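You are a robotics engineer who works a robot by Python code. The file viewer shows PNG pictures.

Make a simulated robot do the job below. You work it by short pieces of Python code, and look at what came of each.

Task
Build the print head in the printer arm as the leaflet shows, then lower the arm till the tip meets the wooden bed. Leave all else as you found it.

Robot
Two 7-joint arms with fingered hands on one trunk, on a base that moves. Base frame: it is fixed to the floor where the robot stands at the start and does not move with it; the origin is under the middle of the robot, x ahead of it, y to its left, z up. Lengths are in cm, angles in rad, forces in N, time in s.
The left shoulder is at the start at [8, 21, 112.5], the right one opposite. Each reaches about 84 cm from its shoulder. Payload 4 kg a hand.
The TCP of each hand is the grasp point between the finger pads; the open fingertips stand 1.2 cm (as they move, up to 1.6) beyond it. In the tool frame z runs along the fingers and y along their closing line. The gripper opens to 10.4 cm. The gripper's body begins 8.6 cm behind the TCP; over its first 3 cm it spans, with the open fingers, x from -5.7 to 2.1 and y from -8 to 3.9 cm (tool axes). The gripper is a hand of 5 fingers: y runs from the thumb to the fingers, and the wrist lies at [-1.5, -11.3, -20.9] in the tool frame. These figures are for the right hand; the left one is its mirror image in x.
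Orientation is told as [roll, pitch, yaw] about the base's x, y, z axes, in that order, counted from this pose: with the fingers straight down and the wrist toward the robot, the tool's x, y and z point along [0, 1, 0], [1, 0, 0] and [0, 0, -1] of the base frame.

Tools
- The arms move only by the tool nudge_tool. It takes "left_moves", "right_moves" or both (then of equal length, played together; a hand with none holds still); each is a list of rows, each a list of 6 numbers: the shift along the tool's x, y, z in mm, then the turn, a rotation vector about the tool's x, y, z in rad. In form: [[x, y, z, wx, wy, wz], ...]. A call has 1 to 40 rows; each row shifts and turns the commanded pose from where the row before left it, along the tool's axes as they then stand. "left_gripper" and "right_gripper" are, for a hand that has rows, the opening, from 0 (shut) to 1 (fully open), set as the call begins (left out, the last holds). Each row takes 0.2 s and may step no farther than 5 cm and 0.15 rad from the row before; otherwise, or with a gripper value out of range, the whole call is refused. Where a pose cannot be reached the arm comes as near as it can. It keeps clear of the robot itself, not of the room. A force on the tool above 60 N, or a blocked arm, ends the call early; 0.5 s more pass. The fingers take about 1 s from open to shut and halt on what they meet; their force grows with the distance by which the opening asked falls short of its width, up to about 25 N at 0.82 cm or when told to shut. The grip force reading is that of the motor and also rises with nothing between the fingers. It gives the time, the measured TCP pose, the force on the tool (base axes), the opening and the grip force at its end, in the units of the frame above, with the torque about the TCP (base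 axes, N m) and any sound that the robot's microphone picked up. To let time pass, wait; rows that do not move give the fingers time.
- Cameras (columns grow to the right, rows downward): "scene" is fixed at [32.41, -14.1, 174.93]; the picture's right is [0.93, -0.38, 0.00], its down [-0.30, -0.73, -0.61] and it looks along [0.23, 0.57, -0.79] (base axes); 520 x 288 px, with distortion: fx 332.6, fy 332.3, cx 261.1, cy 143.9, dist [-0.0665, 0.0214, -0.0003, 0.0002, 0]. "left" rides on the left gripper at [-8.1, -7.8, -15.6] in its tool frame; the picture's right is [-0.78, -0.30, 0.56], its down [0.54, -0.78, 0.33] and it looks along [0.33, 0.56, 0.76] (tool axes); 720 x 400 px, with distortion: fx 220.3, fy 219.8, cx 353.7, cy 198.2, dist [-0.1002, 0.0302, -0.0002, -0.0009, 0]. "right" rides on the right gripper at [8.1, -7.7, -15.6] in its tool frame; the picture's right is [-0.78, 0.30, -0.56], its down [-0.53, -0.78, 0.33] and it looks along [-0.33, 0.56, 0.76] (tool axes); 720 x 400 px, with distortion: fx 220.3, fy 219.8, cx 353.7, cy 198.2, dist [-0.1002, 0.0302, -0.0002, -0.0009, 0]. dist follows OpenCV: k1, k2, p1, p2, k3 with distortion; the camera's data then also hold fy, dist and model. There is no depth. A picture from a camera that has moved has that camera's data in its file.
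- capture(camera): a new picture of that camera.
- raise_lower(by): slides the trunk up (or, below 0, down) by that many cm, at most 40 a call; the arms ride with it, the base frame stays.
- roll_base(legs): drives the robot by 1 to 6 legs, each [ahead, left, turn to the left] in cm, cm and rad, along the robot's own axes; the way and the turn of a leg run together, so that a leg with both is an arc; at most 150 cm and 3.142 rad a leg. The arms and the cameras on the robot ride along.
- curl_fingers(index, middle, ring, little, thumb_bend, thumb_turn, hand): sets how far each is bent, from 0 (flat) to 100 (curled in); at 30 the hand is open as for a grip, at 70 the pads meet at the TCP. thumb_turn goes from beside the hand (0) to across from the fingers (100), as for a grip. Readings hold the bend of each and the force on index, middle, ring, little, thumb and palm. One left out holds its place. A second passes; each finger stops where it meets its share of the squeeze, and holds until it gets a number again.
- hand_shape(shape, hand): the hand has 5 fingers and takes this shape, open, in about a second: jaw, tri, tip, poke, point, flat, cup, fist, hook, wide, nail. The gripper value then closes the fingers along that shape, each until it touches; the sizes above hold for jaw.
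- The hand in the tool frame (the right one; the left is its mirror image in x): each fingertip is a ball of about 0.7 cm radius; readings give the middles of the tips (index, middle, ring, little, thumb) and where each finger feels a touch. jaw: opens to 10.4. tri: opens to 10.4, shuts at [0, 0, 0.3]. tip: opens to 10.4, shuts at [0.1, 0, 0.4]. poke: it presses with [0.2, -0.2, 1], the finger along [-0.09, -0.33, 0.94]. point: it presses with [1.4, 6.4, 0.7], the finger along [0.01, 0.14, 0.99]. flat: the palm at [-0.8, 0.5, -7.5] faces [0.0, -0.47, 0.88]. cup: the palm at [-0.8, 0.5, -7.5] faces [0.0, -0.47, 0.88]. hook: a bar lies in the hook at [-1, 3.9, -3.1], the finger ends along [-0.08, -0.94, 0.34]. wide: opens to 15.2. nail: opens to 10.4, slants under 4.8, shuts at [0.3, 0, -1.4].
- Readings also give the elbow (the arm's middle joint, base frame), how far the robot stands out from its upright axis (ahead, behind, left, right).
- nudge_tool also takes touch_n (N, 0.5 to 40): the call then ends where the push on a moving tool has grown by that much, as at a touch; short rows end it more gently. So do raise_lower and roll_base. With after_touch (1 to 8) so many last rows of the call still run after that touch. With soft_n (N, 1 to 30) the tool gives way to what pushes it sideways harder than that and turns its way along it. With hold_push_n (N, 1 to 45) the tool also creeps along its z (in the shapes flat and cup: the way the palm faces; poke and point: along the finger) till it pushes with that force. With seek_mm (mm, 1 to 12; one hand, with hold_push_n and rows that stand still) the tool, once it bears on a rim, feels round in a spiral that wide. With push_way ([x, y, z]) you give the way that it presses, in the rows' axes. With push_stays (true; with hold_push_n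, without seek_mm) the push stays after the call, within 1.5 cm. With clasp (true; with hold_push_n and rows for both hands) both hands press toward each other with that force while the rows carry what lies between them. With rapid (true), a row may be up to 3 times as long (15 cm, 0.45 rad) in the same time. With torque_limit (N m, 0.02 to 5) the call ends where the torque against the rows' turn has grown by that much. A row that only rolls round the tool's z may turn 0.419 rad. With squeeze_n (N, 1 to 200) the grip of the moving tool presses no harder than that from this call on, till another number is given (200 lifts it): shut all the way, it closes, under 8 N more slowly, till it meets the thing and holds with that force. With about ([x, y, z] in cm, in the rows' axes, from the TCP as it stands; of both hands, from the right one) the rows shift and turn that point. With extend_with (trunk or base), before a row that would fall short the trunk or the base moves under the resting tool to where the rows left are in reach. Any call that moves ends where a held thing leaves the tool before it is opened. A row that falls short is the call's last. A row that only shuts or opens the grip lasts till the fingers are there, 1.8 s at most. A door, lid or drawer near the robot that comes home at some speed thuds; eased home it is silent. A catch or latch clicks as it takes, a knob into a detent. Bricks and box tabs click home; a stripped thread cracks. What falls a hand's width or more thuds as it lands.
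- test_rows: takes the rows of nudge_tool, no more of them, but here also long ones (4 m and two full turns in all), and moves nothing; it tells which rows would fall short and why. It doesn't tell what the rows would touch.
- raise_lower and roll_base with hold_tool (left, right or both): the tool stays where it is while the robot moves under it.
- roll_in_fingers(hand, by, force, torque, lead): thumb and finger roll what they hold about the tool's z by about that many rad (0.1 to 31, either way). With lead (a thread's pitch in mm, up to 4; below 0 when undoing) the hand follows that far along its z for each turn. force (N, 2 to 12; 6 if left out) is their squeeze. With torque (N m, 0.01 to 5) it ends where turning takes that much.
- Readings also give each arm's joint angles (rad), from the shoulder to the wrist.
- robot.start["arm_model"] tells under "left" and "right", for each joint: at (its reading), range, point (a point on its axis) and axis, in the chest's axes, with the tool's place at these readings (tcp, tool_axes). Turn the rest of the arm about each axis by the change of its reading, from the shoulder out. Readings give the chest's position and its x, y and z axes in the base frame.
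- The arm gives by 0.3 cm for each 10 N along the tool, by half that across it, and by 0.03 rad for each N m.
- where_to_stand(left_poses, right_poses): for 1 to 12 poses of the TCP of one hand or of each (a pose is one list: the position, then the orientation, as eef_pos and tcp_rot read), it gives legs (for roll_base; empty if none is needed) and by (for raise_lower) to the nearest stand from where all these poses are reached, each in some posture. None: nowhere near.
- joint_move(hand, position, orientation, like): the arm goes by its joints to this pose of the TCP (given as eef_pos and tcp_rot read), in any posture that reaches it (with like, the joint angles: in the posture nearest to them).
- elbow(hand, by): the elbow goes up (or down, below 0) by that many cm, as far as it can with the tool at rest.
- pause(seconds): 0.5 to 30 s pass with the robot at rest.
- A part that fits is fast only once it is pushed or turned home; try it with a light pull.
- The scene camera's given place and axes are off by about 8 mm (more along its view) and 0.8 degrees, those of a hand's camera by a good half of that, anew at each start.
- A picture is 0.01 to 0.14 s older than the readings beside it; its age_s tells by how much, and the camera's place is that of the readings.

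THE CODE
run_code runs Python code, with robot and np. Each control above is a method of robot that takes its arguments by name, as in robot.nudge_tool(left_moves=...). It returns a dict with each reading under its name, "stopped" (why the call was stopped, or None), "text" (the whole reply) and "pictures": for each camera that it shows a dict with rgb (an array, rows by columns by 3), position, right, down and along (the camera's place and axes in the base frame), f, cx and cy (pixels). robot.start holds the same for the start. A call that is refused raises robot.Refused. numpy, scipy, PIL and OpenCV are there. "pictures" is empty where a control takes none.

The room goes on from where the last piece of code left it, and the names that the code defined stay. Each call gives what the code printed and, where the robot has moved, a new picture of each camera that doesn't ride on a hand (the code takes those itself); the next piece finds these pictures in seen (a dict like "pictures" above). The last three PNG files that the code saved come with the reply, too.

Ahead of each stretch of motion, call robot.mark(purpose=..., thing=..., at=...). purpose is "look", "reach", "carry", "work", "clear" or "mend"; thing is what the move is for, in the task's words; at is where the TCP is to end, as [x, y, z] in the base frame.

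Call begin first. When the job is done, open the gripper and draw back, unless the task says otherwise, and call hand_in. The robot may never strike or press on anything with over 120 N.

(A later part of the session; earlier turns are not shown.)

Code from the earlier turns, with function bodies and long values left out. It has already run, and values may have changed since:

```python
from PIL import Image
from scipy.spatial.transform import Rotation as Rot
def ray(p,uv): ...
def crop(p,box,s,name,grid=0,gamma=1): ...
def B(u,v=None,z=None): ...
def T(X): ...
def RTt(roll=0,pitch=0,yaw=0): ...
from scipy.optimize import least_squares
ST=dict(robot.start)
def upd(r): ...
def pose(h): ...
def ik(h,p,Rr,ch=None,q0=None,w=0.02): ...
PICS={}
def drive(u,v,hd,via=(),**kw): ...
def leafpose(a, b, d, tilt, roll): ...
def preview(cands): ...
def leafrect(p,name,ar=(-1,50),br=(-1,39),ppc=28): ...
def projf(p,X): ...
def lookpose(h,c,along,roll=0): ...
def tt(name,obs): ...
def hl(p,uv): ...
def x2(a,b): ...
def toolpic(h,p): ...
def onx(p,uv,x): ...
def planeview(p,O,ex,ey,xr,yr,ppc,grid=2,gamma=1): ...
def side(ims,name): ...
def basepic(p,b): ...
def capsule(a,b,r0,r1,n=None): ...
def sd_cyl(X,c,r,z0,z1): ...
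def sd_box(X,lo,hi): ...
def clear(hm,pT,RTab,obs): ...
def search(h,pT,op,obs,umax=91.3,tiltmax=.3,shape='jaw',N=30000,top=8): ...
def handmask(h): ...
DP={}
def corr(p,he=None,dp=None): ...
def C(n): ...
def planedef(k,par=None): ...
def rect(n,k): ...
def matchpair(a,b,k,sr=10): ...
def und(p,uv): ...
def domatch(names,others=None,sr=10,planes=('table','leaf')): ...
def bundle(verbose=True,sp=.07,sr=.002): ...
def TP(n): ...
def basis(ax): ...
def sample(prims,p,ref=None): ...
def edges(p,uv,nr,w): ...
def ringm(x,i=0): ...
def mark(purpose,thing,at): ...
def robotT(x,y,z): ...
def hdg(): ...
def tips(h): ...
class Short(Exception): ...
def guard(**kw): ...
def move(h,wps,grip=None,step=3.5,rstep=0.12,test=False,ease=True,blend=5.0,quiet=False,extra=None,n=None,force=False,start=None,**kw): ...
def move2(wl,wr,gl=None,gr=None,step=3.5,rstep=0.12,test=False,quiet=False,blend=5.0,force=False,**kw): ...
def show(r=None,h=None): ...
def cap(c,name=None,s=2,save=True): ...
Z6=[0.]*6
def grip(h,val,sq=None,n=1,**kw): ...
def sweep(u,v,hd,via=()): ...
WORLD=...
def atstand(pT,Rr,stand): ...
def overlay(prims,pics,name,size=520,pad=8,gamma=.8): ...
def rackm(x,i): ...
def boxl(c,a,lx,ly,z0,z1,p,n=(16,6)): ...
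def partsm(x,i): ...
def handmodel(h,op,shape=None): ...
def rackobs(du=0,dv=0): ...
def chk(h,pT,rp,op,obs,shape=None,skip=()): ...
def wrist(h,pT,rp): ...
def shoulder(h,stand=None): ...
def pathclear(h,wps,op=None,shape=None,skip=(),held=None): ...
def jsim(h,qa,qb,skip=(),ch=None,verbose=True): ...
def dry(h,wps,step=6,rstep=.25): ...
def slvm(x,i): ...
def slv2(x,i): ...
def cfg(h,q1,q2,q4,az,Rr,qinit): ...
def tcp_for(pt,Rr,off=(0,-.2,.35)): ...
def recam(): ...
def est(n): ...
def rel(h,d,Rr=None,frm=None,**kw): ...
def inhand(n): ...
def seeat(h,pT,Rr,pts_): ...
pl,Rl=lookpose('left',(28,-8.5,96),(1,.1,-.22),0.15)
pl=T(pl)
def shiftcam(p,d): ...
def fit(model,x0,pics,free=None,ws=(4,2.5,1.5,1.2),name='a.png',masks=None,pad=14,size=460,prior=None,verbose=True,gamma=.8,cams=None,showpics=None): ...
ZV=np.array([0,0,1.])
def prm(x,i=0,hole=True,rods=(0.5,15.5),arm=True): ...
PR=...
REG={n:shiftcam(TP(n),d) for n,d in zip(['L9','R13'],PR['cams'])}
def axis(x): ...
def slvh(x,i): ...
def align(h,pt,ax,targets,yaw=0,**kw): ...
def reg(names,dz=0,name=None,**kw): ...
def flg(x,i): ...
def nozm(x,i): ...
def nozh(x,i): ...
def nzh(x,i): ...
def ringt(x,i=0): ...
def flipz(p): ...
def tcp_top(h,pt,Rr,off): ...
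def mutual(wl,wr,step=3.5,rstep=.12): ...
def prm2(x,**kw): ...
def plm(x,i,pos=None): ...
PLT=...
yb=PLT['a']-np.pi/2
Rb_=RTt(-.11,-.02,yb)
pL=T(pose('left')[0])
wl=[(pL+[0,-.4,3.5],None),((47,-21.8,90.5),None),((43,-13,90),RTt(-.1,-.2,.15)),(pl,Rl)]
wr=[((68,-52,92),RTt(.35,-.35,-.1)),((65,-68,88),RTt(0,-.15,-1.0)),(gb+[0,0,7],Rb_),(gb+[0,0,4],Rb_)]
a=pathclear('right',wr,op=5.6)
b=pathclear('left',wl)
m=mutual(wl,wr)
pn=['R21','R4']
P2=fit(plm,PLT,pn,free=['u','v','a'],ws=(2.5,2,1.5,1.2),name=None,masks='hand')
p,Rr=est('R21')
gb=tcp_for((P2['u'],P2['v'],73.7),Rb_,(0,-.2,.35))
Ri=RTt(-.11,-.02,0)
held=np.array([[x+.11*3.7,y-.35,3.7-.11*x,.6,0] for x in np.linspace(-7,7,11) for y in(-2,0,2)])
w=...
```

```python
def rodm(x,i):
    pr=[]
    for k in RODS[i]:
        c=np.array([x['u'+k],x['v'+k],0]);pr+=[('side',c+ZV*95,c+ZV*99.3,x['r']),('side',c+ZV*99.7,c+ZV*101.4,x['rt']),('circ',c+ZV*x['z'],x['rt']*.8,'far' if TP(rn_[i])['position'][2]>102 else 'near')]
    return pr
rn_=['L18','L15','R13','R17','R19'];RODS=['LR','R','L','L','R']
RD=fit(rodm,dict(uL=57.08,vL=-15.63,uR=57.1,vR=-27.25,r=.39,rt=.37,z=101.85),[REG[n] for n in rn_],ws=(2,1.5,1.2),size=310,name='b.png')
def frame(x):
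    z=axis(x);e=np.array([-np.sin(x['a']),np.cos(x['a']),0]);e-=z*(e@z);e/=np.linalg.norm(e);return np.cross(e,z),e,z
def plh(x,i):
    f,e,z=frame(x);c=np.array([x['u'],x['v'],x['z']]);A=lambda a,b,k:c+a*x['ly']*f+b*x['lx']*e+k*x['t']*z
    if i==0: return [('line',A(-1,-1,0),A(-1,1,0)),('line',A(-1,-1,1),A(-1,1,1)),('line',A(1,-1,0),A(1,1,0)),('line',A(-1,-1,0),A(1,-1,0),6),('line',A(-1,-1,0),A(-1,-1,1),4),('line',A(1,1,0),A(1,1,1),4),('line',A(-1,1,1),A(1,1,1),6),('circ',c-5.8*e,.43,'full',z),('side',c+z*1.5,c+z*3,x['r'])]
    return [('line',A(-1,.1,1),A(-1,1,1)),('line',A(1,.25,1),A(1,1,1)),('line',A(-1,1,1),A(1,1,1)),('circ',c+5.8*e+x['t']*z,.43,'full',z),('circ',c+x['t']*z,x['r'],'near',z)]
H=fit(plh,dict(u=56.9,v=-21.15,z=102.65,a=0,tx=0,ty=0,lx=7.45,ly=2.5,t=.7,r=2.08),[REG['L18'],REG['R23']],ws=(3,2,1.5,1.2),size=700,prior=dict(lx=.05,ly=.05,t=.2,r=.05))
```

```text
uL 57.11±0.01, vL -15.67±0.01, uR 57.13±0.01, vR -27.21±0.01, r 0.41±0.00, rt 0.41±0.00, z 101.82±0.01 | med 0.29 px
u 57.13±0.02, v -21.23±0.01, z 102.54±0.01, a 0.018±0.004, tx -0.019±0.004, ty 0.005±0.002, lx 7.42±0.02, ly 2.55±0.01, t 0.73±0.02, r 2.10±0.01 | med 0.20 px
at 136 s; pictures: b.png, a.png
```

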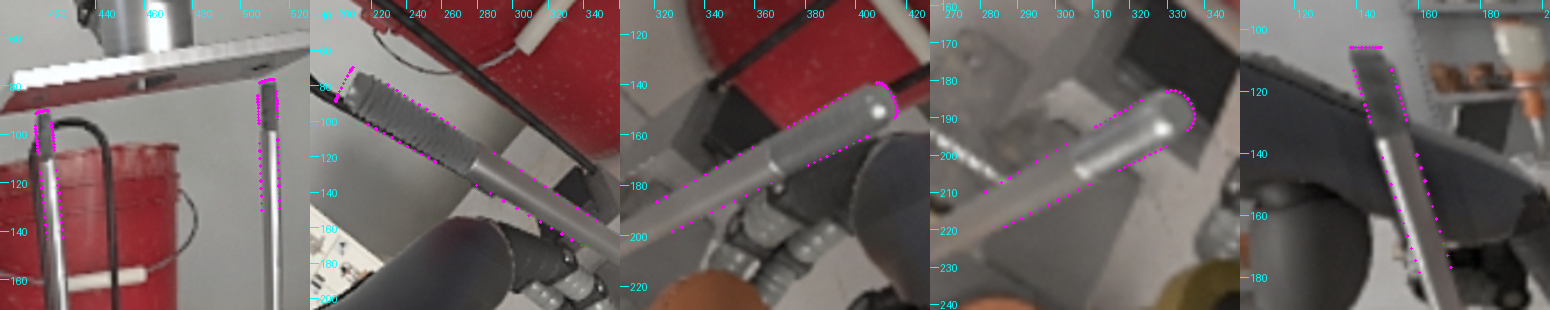

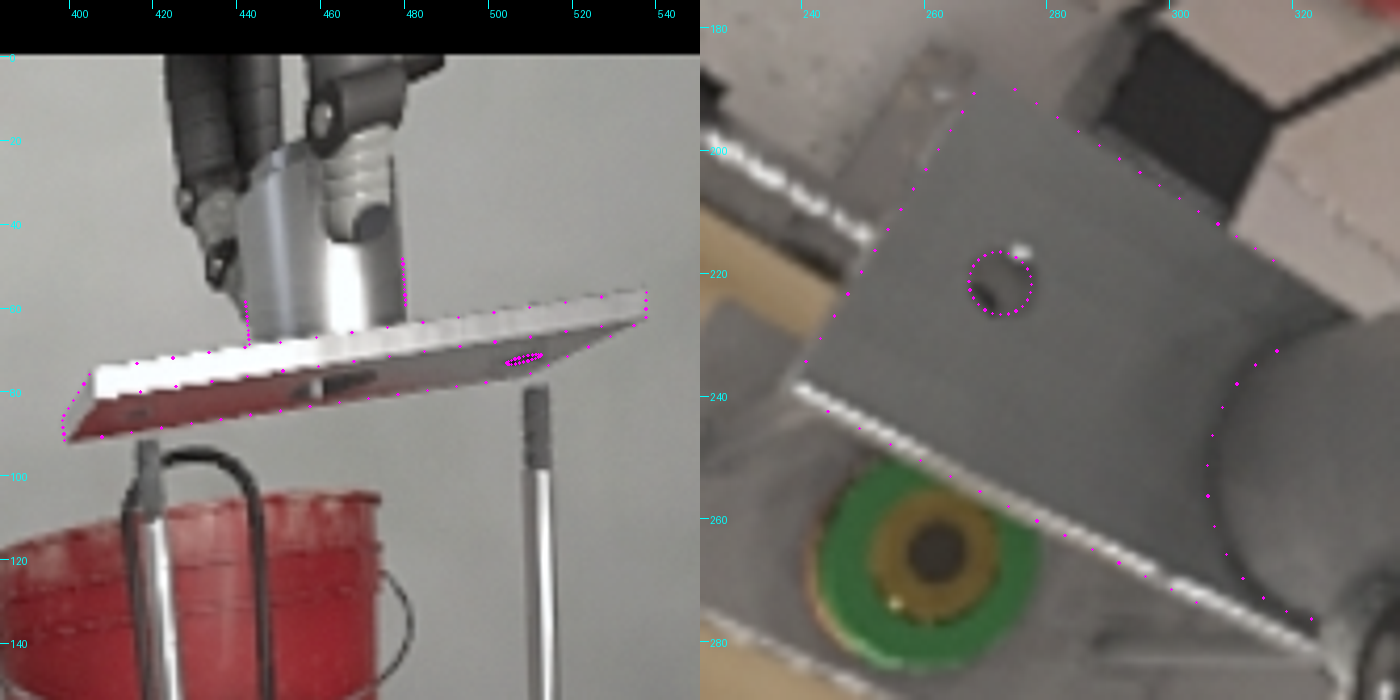

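```python
def plh2(x,i):
    f,e,z=frame(x);c=np.array([x['u'],x['v'],x['z']]);A=lambda a,b,k:c+a*x['ly']*f+b*x['lx']*e+k*x['t']*z
    if i==0: return plh(x,0)
    return [('line',A(-1,.1,0),A(-1,1,0)),('line',A(1,.25,1),A(1,1,1)),('line',A(-1,1,0),A(1,1,0)),('circ',c+5.8*e+x['t']*z,.44,'full',z),('circ',c+x['t']*z,x['r'],'near',z)]
H2=fit(plh2,H,[REG['L18'],REG['R23']],ws=(2,1.5,1.2),size=700,prior=dict(lx=.05,ly=.05,t=.2,r=.05),showpics=[1])
# the rod seen through the left hole, and how the plate lay in the hand at the pick
print(projf(REG['R23'],np.array([[57.11,-15.66,101.82]])))
```

```text
u 57.18±0.02, v -21.25±0.01, z 102.55±0.01, a 0.024±0.004, tx -0.017±0.004, ty 0.006±0.002, lx 7.48±0.02, ly 2.51±0.01, t 0.73±0.02, r 2.10±0.01 | med 0.20 px
[[269.29 225.31]]
at 136 s; pictures: a.png
```

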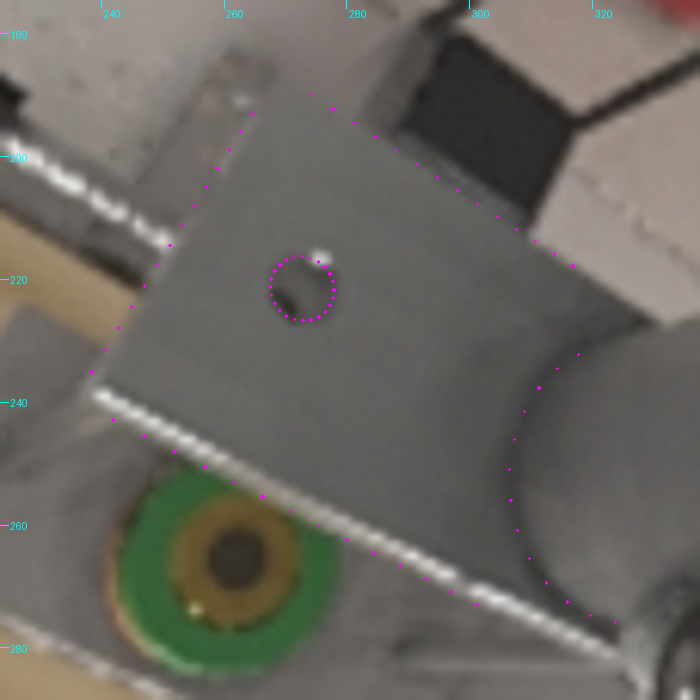

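```python
c=np.array([57.15,-21.24,102.55]);z0=ST['right_eef_pos'][2]
align('right',c,axis(H2),(57.12,-21.44,102.2),yaw=-.019,step=.3,quiet=True)
r=rel('right',[0,0,-2.0],step=.2,ease=False,touch_n=3);print('went down',z0-ST['right_eef_pos'][2])
cap('right','R24',save=False);cap('left','L19',save=False)
side([crop(PICS['L19'],(390,30,570,150),4.4,'/tmp/x.jpg',gamma=.8,grid=20),crop(PICS['R24'],(230,180,330,280),5.3,'/tmp/x.jpg',gamma=.8,grid=20)],'a.png')
```

```text
STOPPED: stopped in row 6 (right hand): the force on the tool changed by as much as was asked; the commanded pose now lies on the row's line, as far along as the tool got
right [ 57.42 -21.32 105.57] rpy [-0.109, -0.003, -0.024] F [-1.3  0.7 -3.1] open 3.34 ff [5.8, 6.8, 0.1, 0.0, 13.8, 0.0] q [-0.73, 1.7, 1.22, 1.22, -1.99, -1.42, 0.48] elb [ 21. -33. 116.]
 t 138.5 base [  6.65 -58.58] 1.049 chest z 112.37
   right_touch : [[0.72, 1.61, 0.42], [-0.74, 1.73, 0.36], None, None, [-0.11, -2.37, 0.3]]
   stopped in row 6 (right hand) : the force on the tool changed by as much as was asked; the commanded pose now lies on the row's line, as far along as the tool got
went down 0.9900000000000091
at 138 s; pictures: scene, a.png
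```

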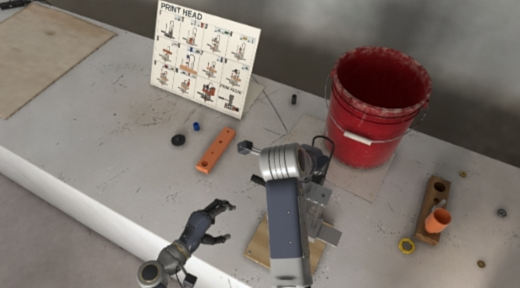

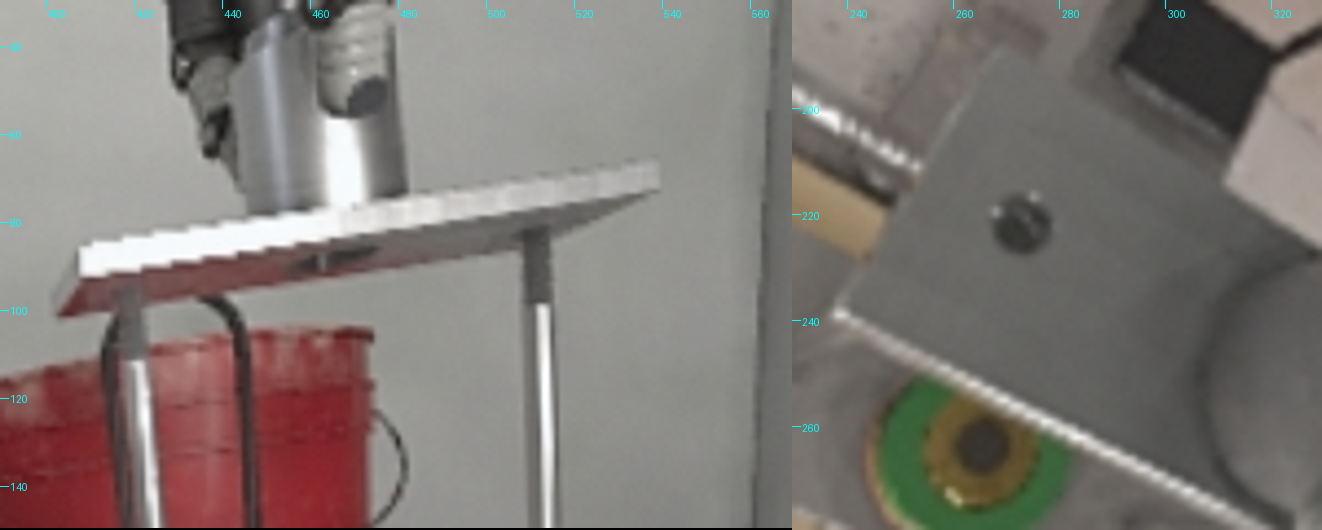

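```python
reg(['L19','R24'],hole=False)
H3=fit(lambda x,i:[p for k,p in enumerate(plh2(x,i)) if not(i==0 and k==7)],{**H2,'z':101.6,'v':-21.44,'a':0,'tx':0,'ty':0},[REG['L19'],REG['R24']],free=['u','v','z','a','tx','ty'],ws=(2,1.5,1.2),size=600)
r=upd(robot.pause(seconds=0.6));print(T(r['right_mean force']),r['right_moment'])
```

```text
| med 0.21 px
  cam offsets [[0.07, 0.07, 0.06, 3.25, -2.44, 1.23], [0.01, 0.03, -0.01, 0.56, -0.58, 0.46]]
u 57.22±0.01, v -21.44±0.01, z 101.37±0.01, a 0.011±0.003, tx 0.022±0.004, ty 0.009±0.002 | med 0.22 px
[-1.96  0.47 -2.4 ] [-0.02, 0.07, -0.01]
at 139 s; pictures: scene, a.png
```

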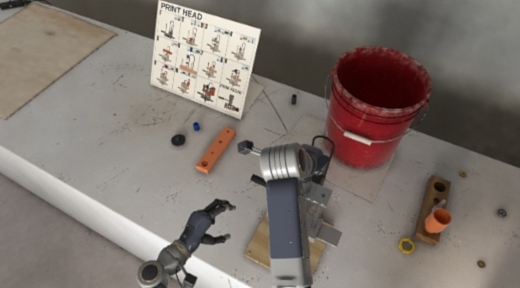

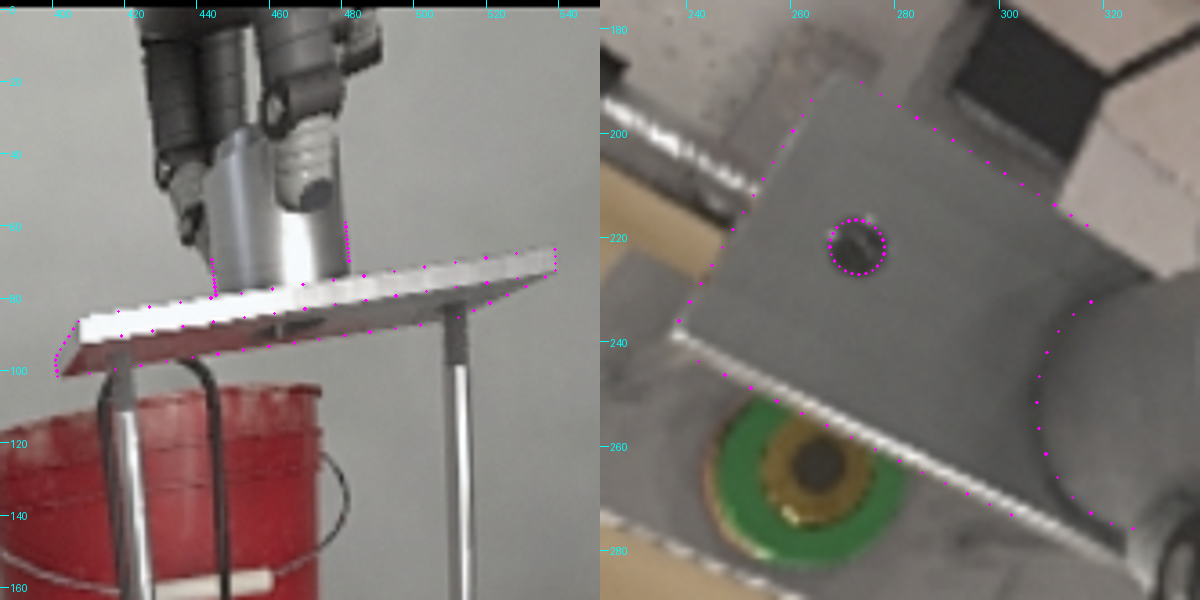

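```python
c=np.array([H3['u'],H3['v'],H3['z']])
align('right',c,(0.012,.004,1),c+[-.1,.02,-.3],yaw=-.004,step=.2,quiet=True,touch_n=8)
r=rel('right',[0,0,-4],step=.5,ease=False,touch_n=7,extra=[Z6]*2);print(ST['right_moment'])
```

```text
STOPPED: stopped in row 6 (right hand): the force on the tool changed by as much as was asked; the commanded pose now lies on the row's line, as far along as the tool got
right [ 57.37 -21.31 103.24] rpy [-0.105, -0.016, -0.027] F [ 0.3 -0.3 -2.3] open 3.27 ff [6.0, 7.4, 0.0, 0.0, 12.6, 0.1] q [-0.76, 1.64, 1.23, 1.27, -1.95, -1.39, 0.49] elb [ 20. -34. 114.]
 t 141.8 base [  6.65 -58.58] 1.049 chest z 112.36
   right_touch : [[0.67, 1.61, 0.51], [-0.79, 1.63, 0.36], None, None, [-0.06, -2.33, 0.31]]
   stopped in row 6 (right hand) : the force on the tool changed by as much as was asked; the commanded pose now lies on the row's line, as far along as the tool got
[0.03, -0.01, 0.02]
at 142 s; pictures: scene
```

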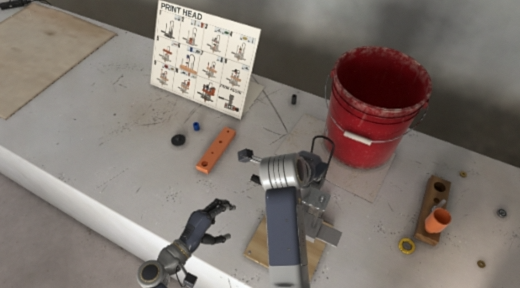

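```python
cap('right','R25',save=False);cap('left','L20',save=False);reg(['L20','R25'],hole=False,rods=(.5,13))
def plh3(x,i):
    pr=plh2(x,i)
    if i==0: return pr[:7]+pr[8:]
    return pr[:3]+pr[4:]
H4=fit(plh3,{**H3,'z':99.1,'u':57.12,'a':0.005,'tx':0.01,'ty':0},[REG['L20'],REG['R25']],free=['u','v','z','a','tx','ty'],ws=(2.5,1.5,1.2),size=700)
```

```text
| med 0.24 px
  cam offsets [[0.09, 0.04, 0.06, 3.76, -2.36, 1.65], [-0.02, -0.02, -0.04, 1.02, 0.37, -0.68]]
u 57.15±0.02, v -21.48±0.01, z 99.12±0.01, a 0.021±0.004, tx 0.010±0.005, ty -0.012±0.002 | med 0.23 px
at 142 s; pictures: a.png
```

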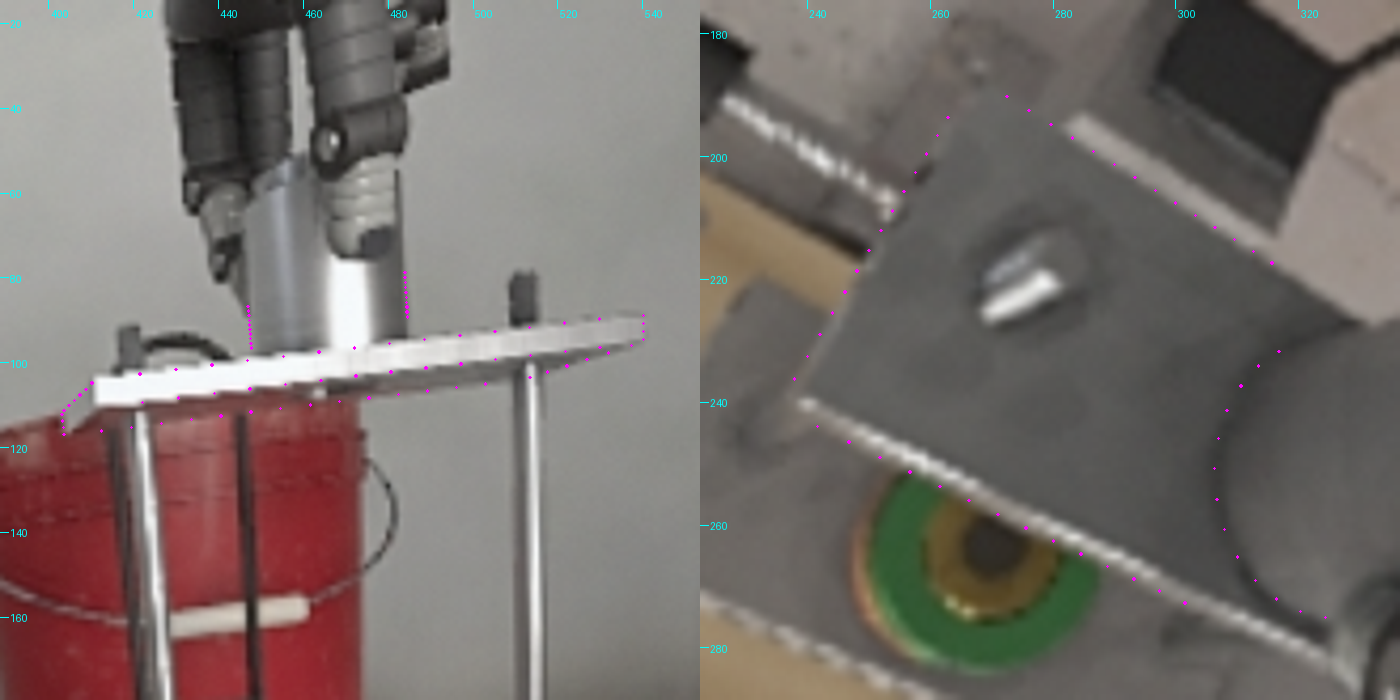

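```python
def wig(h,seq,push,about=None,**kw):
    """seq: list of (du,dv,dyaw) absolute offsets in the table frame, under a downward push"""
    p0,Ra=pose(h);rows=[];pp,RR=p0,Ra;c=p0 if about is None else B(about)
    for du,dv,dy in seq:
        M=Rot.from_rotvec(ZV*dy).as_matrix();p=c+M@(p0-c)+B(du,dv,0);Rn=M@Ra
        rows.append([float(a) for a in np.r_[10*RR.T@(p-pp),Rot.from_matrix(RR.T@Rn).as_rotvec()]]);pp,RR=p,Rn
    r=upd(robot.nudge_tool(**{h+'_moves':rows},hold_push_n=push,push_way=[float(a) for a in Ra.T@[0,0,-1]],**kw));show(r,h);print('  sank %.2f'%(p0[2]-ST[h+'_eef_pos'][2]),'moment',ST[h+'_moment']);return r
r=wig('right',[(0,.02,-.006),(0,.03,-.012),(0,.03,-.016),(0,.03,-.012),(0,.03,-.012),(0,.03,-.012)],4,about=(57.13,-21.45,99))
```

```text
right [ 57.39 -21.36 102.42] rpy [-0.104, -0.014, -0.033] F [ 0.3 -0.5 -2.3] open 3.26 ff [5.8, 7.3, 0.0, 0.0, 12.6, 0.0] q [-0.76, 1.62, 1.23, 1.28, -1.94, -1.38, 0.5] elb [ 20. -33. 113.]
 t 143.3 base [  6.65 -58.58] 1.049 chest z 112.37
   left_mean force : [-0.24, -0.54, -0.16]
   right_mean force : [-0.08, 0.68, -2.91]
   right_touch : [[0.71, 1.56, 0.37], [-0.83, 1.68, 0.39], None, None, [-0.08, -2.29, 0.34]]
  sank 0.82 moment [-0.01, 0.02, -0.01]
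at 143 s; pictures: scene
```

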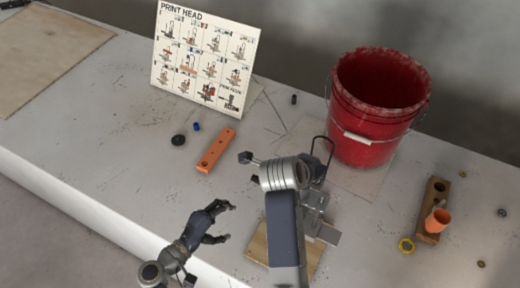

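```python
z0=ST['right_eef_pos'][2]
print(chk('right',(57.4,-21.36,89.7),pose('right')[1],3.4,WORLD))
r=rel('right',[0,0,-13.2],step=.5,ease=False,touch_n=8,soft_n=2);print('went down',z0-ST['right_eef_pos'][2],ST['right_moment'])
cap('left','L21',save=False);crop(PICS['L21'],(390,130,570,290),4,'a.png',gamma=.8,grid=20)
```

```text
{'rodL': 2.3, 'rodR': 1.0, 'stack': 2.9}
STOPPED: stopped in row 27 (right hand): the force on the tool changed by as much as was asked; the commanded pose now lies on the row's line, as far along as the tool got
right [ 57.4  -21.31  89.78] rpy [-0.102, -0.022, -0.035] F [-0.6 -0.   0.7] open 3.27 ff [6.2, 7.7, 0.0, 0.1, 13.8, 0.0] q [-0.79, 1.34, 1.34, 1.34, -1.74, -1.22, 0.6] elb [ 19. -35. 105.]
 t 149.4 base [  6.65 -58.58] 1.049 chest z 112.36
   right_touch : [[0.7, 1.6, 0.34], [-0.77, 1.7, 0.41], None, None, [-0.11, -2.27, 0.31]]
   stopped in row 27 (right hand) : the force on the tool changed by as much as was asked; the commanded pose now lies on the row's line, as far along as the tool got
went down 12.64 [0.01, 0.0, -0.02]
at 149 s; pictures: scene, a.png
```

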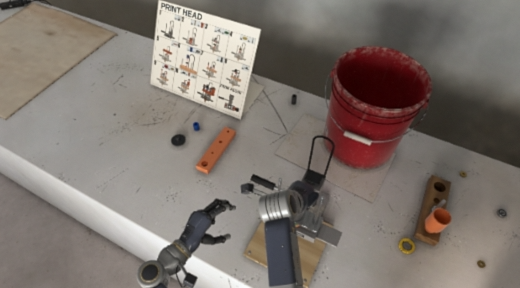

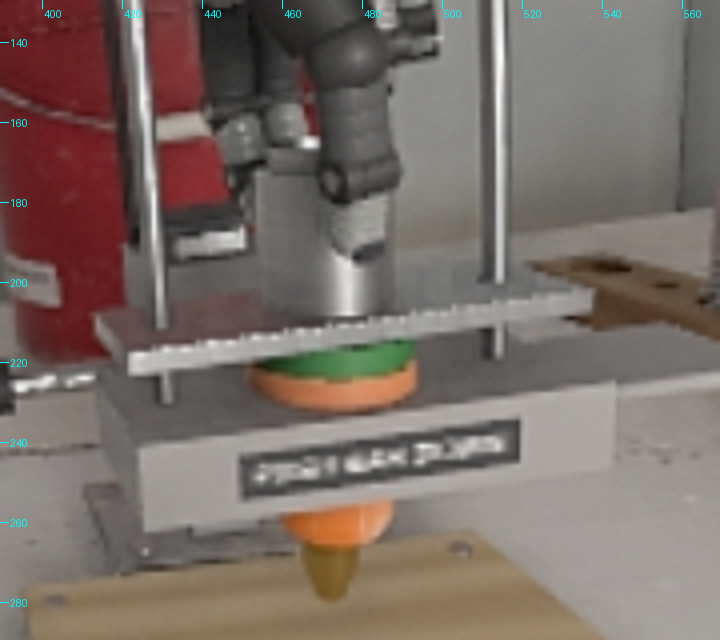

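```python
mark("clear","barrel plate",(57.3,-21.3,104))
grip('right',0.52,n=2)
WORLD['plate']=('b',(54.6,-28.9,85.6),(59.6,-14,86.4));WORLD['barrel']=('c',(57.1,-21.43),2.1,85.6,91.8)
def augm(x,i):
    c=np.array([x['u'],x['v'],x['z']]);return [('circ',c,x['r'],'far'),('side',c-ZV*.2,c-ZV*4,x['r'])]
AU=fit(augm,dict(u=84.6,v=-61.1,z=81.8,r=.58),['R9','R10','R16',REG['L11']],ws=(3,2,1.5,1.2),size=380)
WORLD['aug']=('c',(AU['u'],AU['v']),.6,70,AU['z'])
for yw in [.6,.9,1.2,1.5,-.7,-1.0,-1.3]:
    Ra_=RTt(-.11,-.02,yw);ga=tcp_for((AU['u'],AU['v'],AU['z']-.9),Ra_,(0,0,.35));print(yw,chk('right',ga,Ra_,2.8,WORLD),ik('right',B(ga),Ra_,q0=[.7,1.2,1.2,1.1,-.5,-1.3,-1.3+(.7-yw)])[:2])
```

```text
right [ 57.32 -21.31  89.65] rpy [-0.101, -0.021, -0.033] F [-0.5 -0.3  0.4] open 5.37 ff [0.1, 0.1, 0.1, 0.0, 0.0, 0.0] q [-0.8, 1.34, 1.35, 1.34, -1.74, -1.22, 0.6] elb [ 19. -35. 105.]
 t 151.1 base [  6.65 -58.58] 1.049 chest z 112.37
   left_mean force : [-0.24, -0.13, -0.1]
   right_mean force : [0.08, 0.31, 0.12]
   tips [[0.86, 3.43, 0.34], [-0.87, 3.37, 0.38], [-2.51, -0.65, -5.73], [-3.63, -0.8, -6.27], [-0.03, -3.52, 0.29]]
u 84.83±0.01, v -61.09±0.01, z 81.31±0.04, r 0.61±0.00 | med 0.27 px
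0.6 {'aug': 0.9, 'hop': 0.3} (array([ 0.56,  1.08,  1.26,  1.22, -0.4 , -1.35, -1.31]), np.float64(1.0391840044134535e-05))
0.9 {'aug': 0.9, 'hop': 1.2} (array([ 0.68,  1.15,  1.29,  1.08, -0.41, -1.49, -1.6 ]), np.float64(6.3607463037924636e-06))
1.2 {'aug': 0.9, 'hop': 2.1} (array([ 0.81,  1.22,  1.3 ,  0.88, -0.46, -1.6 , -1.83]), np.float64(1.1524469621909005e-05))
1.5 {'aug': 0.9, 'hop': 2.8} (array([ 0.95,  1.28,  1.27,  0.62, -0.51, -1.68, -2.01]), np.float64(3.329082010072683e-05))
-0.7 {'aug': 0.9, 'hop': 1.2} (array([ 0.45,  0.95,  0.85,  1.09, -1.1 , -1.26,  0.54]), np.float64(2.9312822647202593e-05))
-1.0 {'aug': 0.9, 'hop': 2.1} (array([ 0.52,  1.01,  0.74,  0.9 , -1.21, -1.42,  0.93]), np.float64(3.5117068148828245e-05))
-1.3 {'aug': 0.9, 'hop': 1.7} (array([ 0.62,  1.12,  0.66,  0.64, -1.25, -1.58,  1.29]), np.float64(5.155352076695812e-05))
at 151 s; pictures: scene, a.png
```

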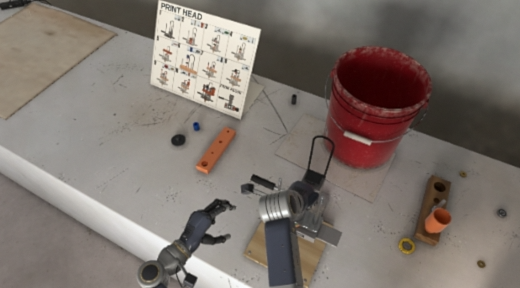

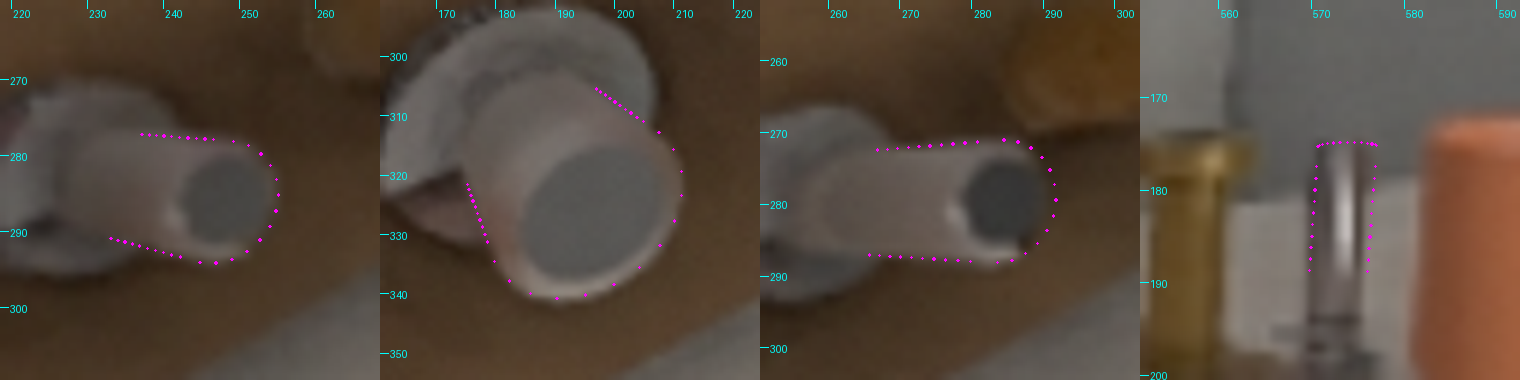

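```python
rel('right',[0,.1,8],quiet=True)
cap('right','R26',save=False);cap('left','L22',save=False)
Ra_=RTt(-.11,-.02,1.0);ga=tcp_for((84.8,-61.1,80.5),Ra_,(0,0,.35))
w=[((57.4,-21.2,104.5),None),((62,-30,106),RTt(-.11,-.02,.25)),((80,-55,93),RTt(-.11,-.02,.85)),(ga+[0,0,6],Ra_),(ga+[0,0,3],Ra_)]
assert pathclear('right',w,op=3)>.6
mark("reach","auger",ga)
move('right',w,grip=.28)
cap('right','R27',save=False)
def reg(names,name=None,rods=(4,15.5),**kw):
    x=fit(lambda x,i:prm(x,hole=False,rods=rods,**kw),PR,names,free=[],ws=(3,1.5,1.2),masks='hand',cams=(.07,.002),name=name,size=700)
    for n,d in zip(names,x['cams']): REG[n]=shiftcam(TP(n),d)
reg(['L22','R26'])
def barm(x,i):
    c=np.array([x['u'],x['v'],0]);return [('circ',c+ZV*x['z2'],x['ri'],'full'),('circ',c+ZV*x['z2'],x['r2'],'far'),('side',c+ZV*86.6,c+ZV*90.5,x['r']),('circ',c+ZV*x['z1'],x['r'],'near')]
BA=fit(barm,dict(u=57.1,v=-21.43,z2=91.6,ri=1.35,r2=1.62,r=2.1,z1=90.9),[REG['L22'],REG['R26']],ws=(2,1.5,1.2),size=560,name='b.png')
AU2=fit(augm,AU,['R27','R16'],free=['u','v'],ws=(3,2,1.5,1.2),size=380,pad=40)
```

```text
clearance (cm, at share of path): {'rodR': (1.4, 0.02), 'aug': (2.0, 1.0), 'hop': (2.3, 1.0)}
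right [ 84.84 -61.24  83.73] rpy [-0.105, -0.021, 1.0] F [-0.2 -0.2 -1. ] open 2.84 ff [0.1, 0.0, 0.0, 0.0, 0.1, 0.1] q [0.72, 1.55, 1.86, 1.05, -1.0, -1.37, -1.91] elb [ 57. -51. 113.]
 t 157.3 base [  6.65 -58.58] 1.049 chest z 112.77
 | med 0.22 px
  cam offsets [[0.07, 0.06, 0.06, 3.21, -2.37, 1.18], [-0.07, 0.02, -0.08, 0.91, 0.76, -0.44]]
u 57.09±0.01, v -21.40±0.01, z2 91.80±0.02, ri 1.27±0.01, r2 1.67±0.02, r 2.13±0.01, z1 91.05±0.02 | med 0.24 px
u 84.78±0.02, v -61.07±0.01 | med 0.18 px
at 157 s; pictures: scene, b.png, a.png
```

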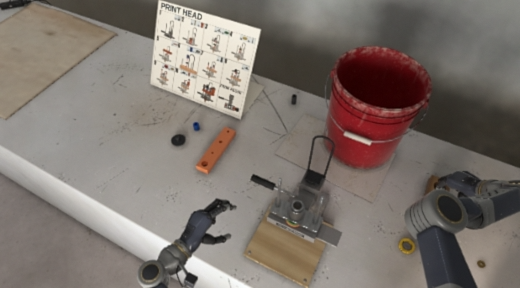

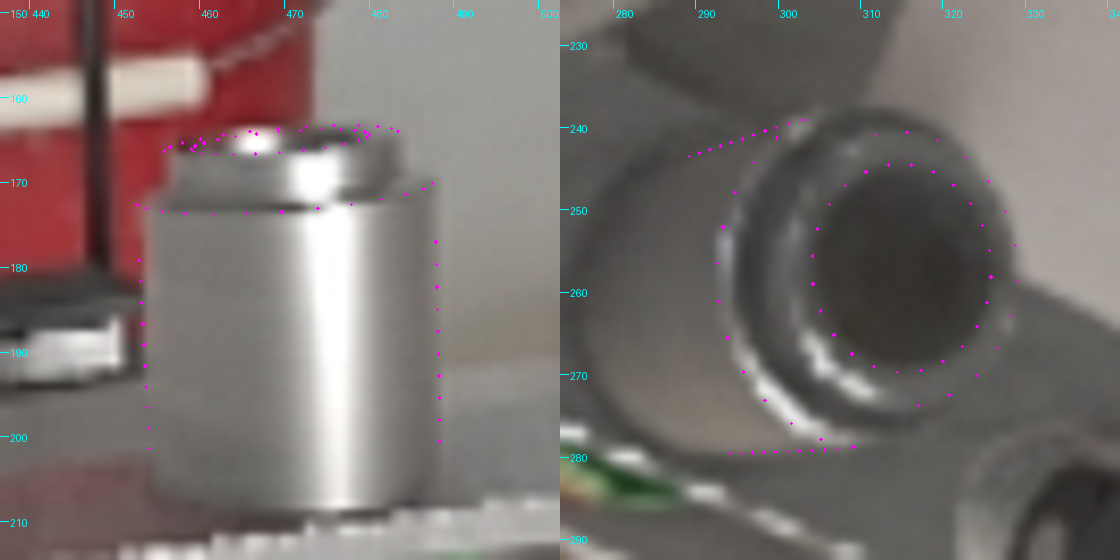

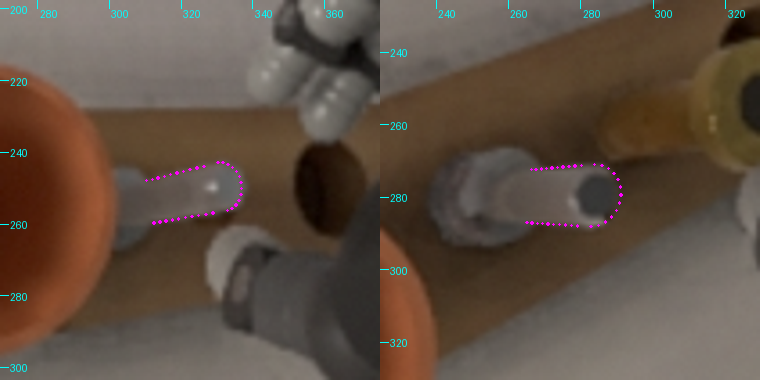

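```python
p,Rr=est('R27');ga=tcp_for((84.78,-61.07,80.5),Ra_,(0,0.05,.35))
rel('right',ga-p,step=1.0,touch_n=4,quiet=True)
grip('right',0.0,sq=12,n=3)
mark("carry","auger",(57.1,-21.4,96.5))
rel('right',[0,0,4.5],step=1.0,touch_n=10);print(ST['right_fingertips'])
assert ST['right_finger forces'][4]>6 and not ST['stopped']
cap('right','R28',save=False);crop(PICS['R28'],(250,190,400,310),4,'b.png',gamma=.7)
WORLD.pop('aug')
held=np.array([[z*.11,z*.02,z,1.2,0] for z in np.arange(1,10.6,1)])
Ri=RTt(-.11,-.02,0)
w=[((85,-58,94),Ra_),((72,-42,105),RTt(-.11,-.02,.4)),((62,-24,107),Ri),((57.15,-21.4,106),Ri),((57.15,-21.4,104),Ri)]
assert pathclear('right',w,held=held)>.2
move('right',w)
cap('right','R29',save=False);cap('left','L23',save=False);reg(['L23','R29'])
side([crop(PICS['L23'],(400,40,540,200),4.4,'/tmp/x.jpg',gamma=.8,grid=20),crop(PICS['R29'],(250,180,400,320),5,'/tmp/x.jpg',gamma=.8,grid=20)],'a.png')
```

```text
right [ 84.57 -61.13  80.83] rpy [-0.105, -0.021, 1.0] F [0.7 0.3 0.7] open 0.72 ff [2.6, 4.3, 0.0, 0.0, 6.0, 0.0] q [0.73, 1.49, 1.87, 1.03, -0.96, -1.34, -1.93] elb [ 57. -51. 111.]
 t 160.7 base [  6.65 -58.58] 1.049 chest z 112.77
   left_mean force : [0.06, 0.15, 0.16]
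   right_mean force : [-0.01, 0.16, -0.07]
   right_touch : [[0.36, 0.17, 0.39], [-0.59, 0.49, 0.27], None, None, [-0.06, -0.44, 0.23]]
   tips [[0.86, 0.54, 0.34], [-0.96, 0.91, 0.45], [-2.51, -0.69, -5.71], [-3.62, -0.78, -6.3], [0.1, -1.15, 0.21]]
right [ 84.49 -61.07  85.34] rpy [-0.105, -0.021, 0.998] F [ 0.3  0.3 -0.6] open 0.4 ff [5.0, 11.5, 0.0, 0.1, 10.0, 0.0] q [0.7, 1.58, 1.84, 1.08, -1.02, -1.4, -1.9] elb [ 57. -50. 113.]
 t 162.9 base [  6.65 -58.58] 1.049 chest z 112.33
   right_touch : [[0.43, 0.17, 0.26], [-0.49, 0.58, 0.35], None, None, [-0.05, -0.5, 0.38]]
[[0.83, 0.26, 0.29], [-0.9, 0.88, 0.33], [-2.55, -0.43, -6.62], [-3.72, -0.45, -7.01], [0.09, -0.96, 0.22]]
clearance (cm, at share of path): {'rack': (1.8, 0.02), 'hop': (2.4, 0.02), 'barrel': (0.9, 1.0)}
right [ 57.14 -21.58 103.71] rpy [-0.109, -0.019, 0.004] F [ 0.1  0.4 -1.6] open 0.47 ff [2.6, 11.4, 0.0, 0.0, 10.6, 0.0] q [-0.74, 1.6, 1.14, 1.28, -1.86, -1.44, 0.43] elb [ 21. -33. 112.]
 t 167.8 base [  6.65 -58.58] 1.049 chest z 112.4
   right_touch : [[0.24, 0.33, 0.25], [-0.72, 0.66, 0.31], None, None, [-0.12, -0.36, 0.35]]
 | med 0.22 px
  cam offsets [[0.07, 0.06, 0.07, 3.18, -2.52, 1.27], [0.02, 0.02, -0.07, -0.75, -0.44, -0.43]]
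at 168 s; pictures: scene, b.png, a.png
```

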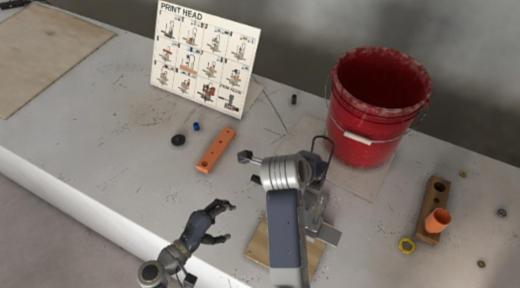

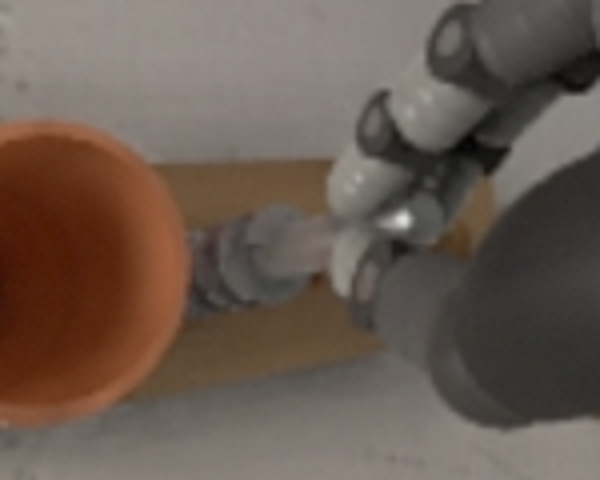

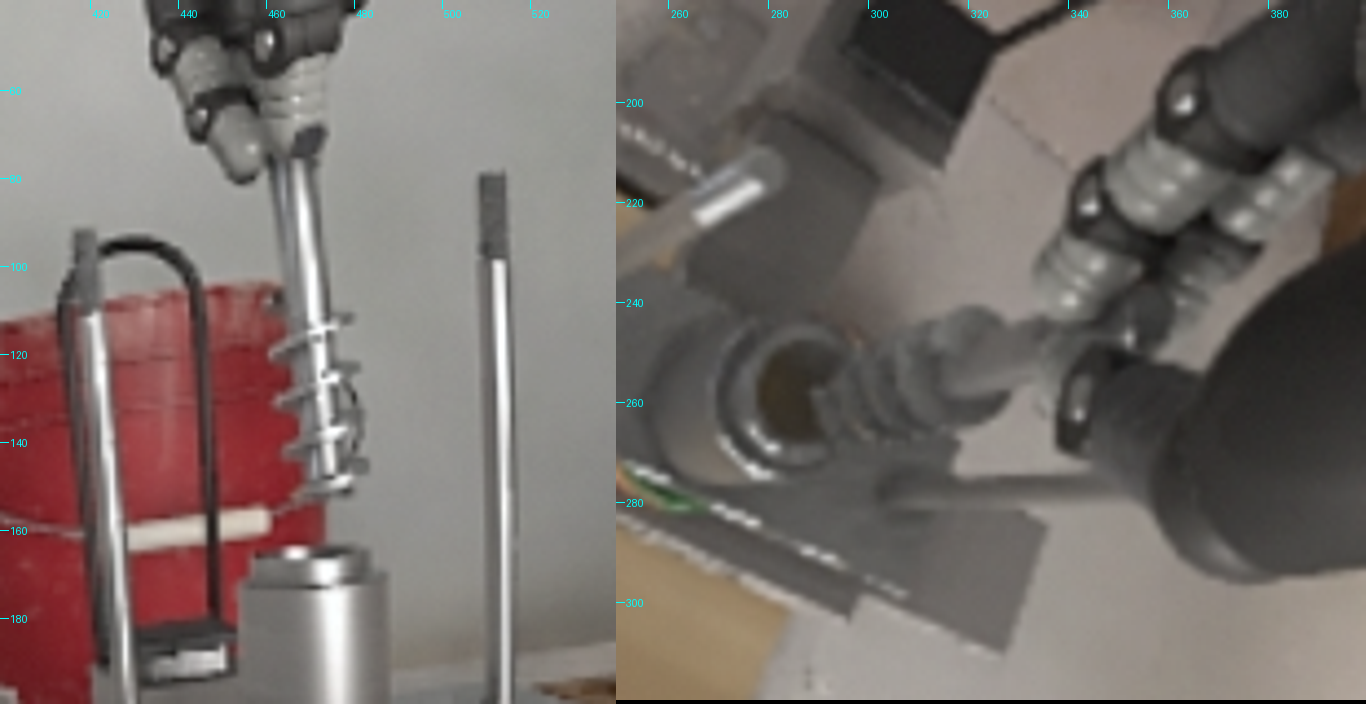

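```python
def augh(x,i):
    a=axis(x);c=np.array([x['u'],x['v'],x['z']]);P_=lambda d:c-a*d
    if i==0: return [('side',P_(2.2),P_(5.6),.6),('side',P_(6.2),P_(10.6),.6)]
    return [('side',P_(2.6),P_(4.6),.6),('circ',P_(.15),.6,'far',a),('circ',P_(x['L']-.35),x['rf'],(-1.2,1.2),a),('side',P_(6.3),P_(10.3),x['rf'])]
H=fit(augh,dict(u=57.0,v=-21.5,z=104.45,tx=0,ty=.03,L=10.9,rf=1.15),[REG['L23'],REG['R29']],ws=(2.5,2,1.5,1.2),size=700,prior=dict(z=.15,L=.2,rf=.05))
a=axis(H);top=np.array([H['u'],H['v'],H['z']]);bot=top-a*H['L'];print(bot)
Lc=REG['L23'];print([projf(Lc,np.array([top-a*d])).round(1).tolist() for d in(6,7.5,9,10.5,H['L'])])
crop(Lc,(450,100,495,170),11,'b.png',grid=5,gamma=.8)
```

```text
u 57.33±0.05, v -21.75±0.05, z 104.49±0.07, tx 0.029±0.007, ty -0.005±0.007, L 10.70±0.13, rf 1.12±0.02 | med 0.28 px
[ 57.02 -21.7   93.8 ]
[[[468.5, 111.9]], [[469.4, 124.1]], [[470.3, 136.1]], [[471.0, 147.9]], [[471.1, 149.5]]]
at 168 s; pictures: a.png, b.png
```

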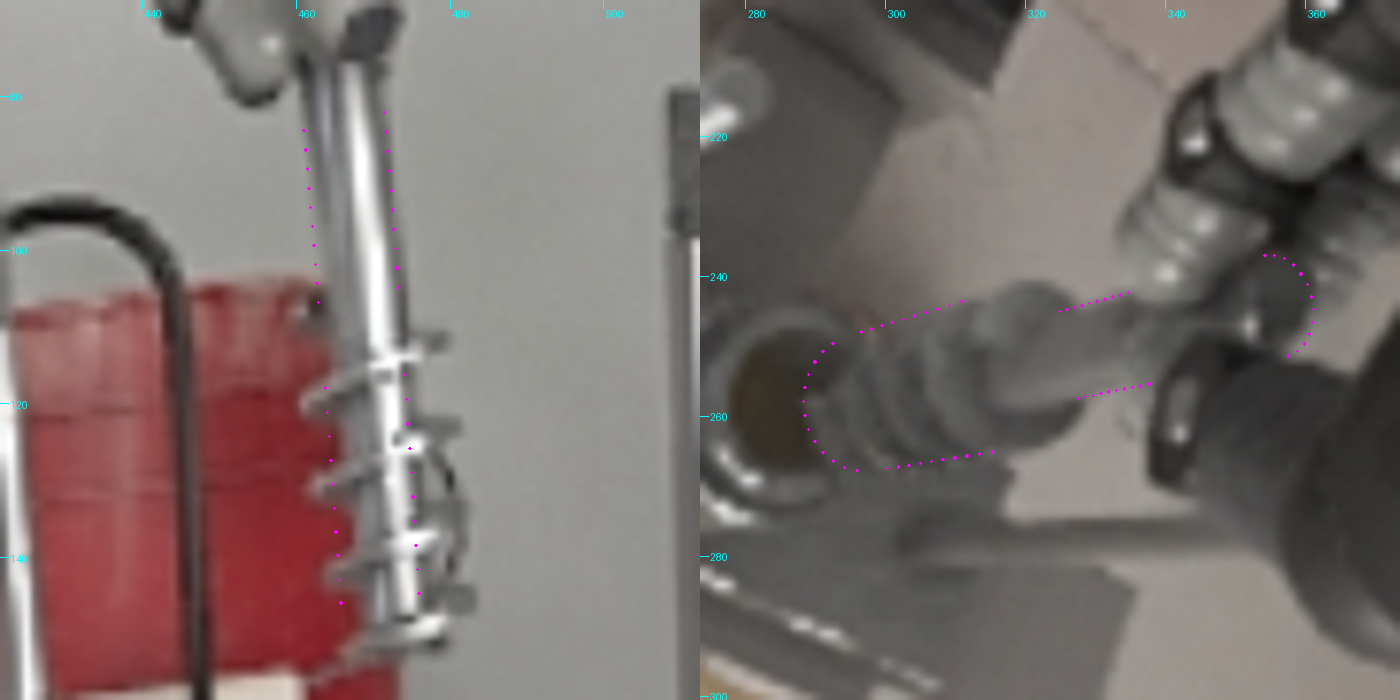

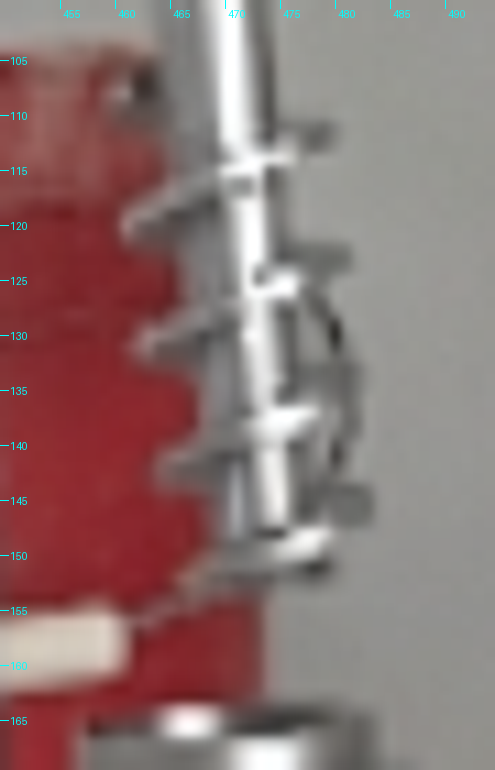

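```python
Rc_=REG['R29'];crop(Rc_,(275,230,370,280),15,'b.png',grid=5,gamma=1.0)
a_=np.array(Image.open('b.png')).astype(float);Image.fromarray(np.clip((a_-35)*2.6,0,255).astype('u1')).save('b.png')
def raydist(p,uv,c,a):
    o,d=ray(p,uv);n=np.cross(d,a);return (o-c)@n/np.linalg.norm(n)
Lp=[((460.3,119.8),1),((461.6,131),1),((463.4,142.3),1),((480,112),-1),((481.6,123),-1),((483.6,145.3),-1)]
def f(v):
    c=np.array([v[0],v[1],104.5]);a=axis(dict(tx=v[2],ty=v[3]));r=[abs(raydist(Lc,uv,c,a))-v[4] for uv,s in Lp]
    r+=[abs(raydist(Lc,uv,c,a))-.6 for uv in[(461,80),(471.3,80),(462.5,98),(473,98)]]
    r+=[abs(raydist(Rc_,uv,c,a))-.6 for uv in[(326,245),(328,257.3),(333,243),(335,256)]]
    r+=[abs(raydist(Rc_,uv,c,a))-v[4] for uv in[(320,240.6),(320,264.5),(304,267.3),(305,246.3)]]
    r+=list((projf(Rc_,(c-a*.15)[None])[0]-[354.2,244.3])/12)
    return r
s=least_squares(f,[57.3,-21.7,0,.03,1.17]);print(s.x.round(3),np.round(s.fun,2));c=np.array([s.x[0],s.x[1],104.5]);a=axis(dict(tx=s.x[2],ty=s.x[3]));print(c-a*10.9,projf(Lc,(c-a*10.9)[None]))
```

```text
[ 57.23 -21.6   -0.01   0.06   1.17] [ 0.03  0.04 -0.02 -0.01  0.04  0.02 -0.06  0.01  0.03 -0.04 -0.01 -0.01 -0.01  0.    0.01 -0.03 -0.01 -0.06  0.   -0.  ]
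[ 57.33 -22.2   93.62] [[473.89 150.38]]
at 168 s; pictures: b.png
```

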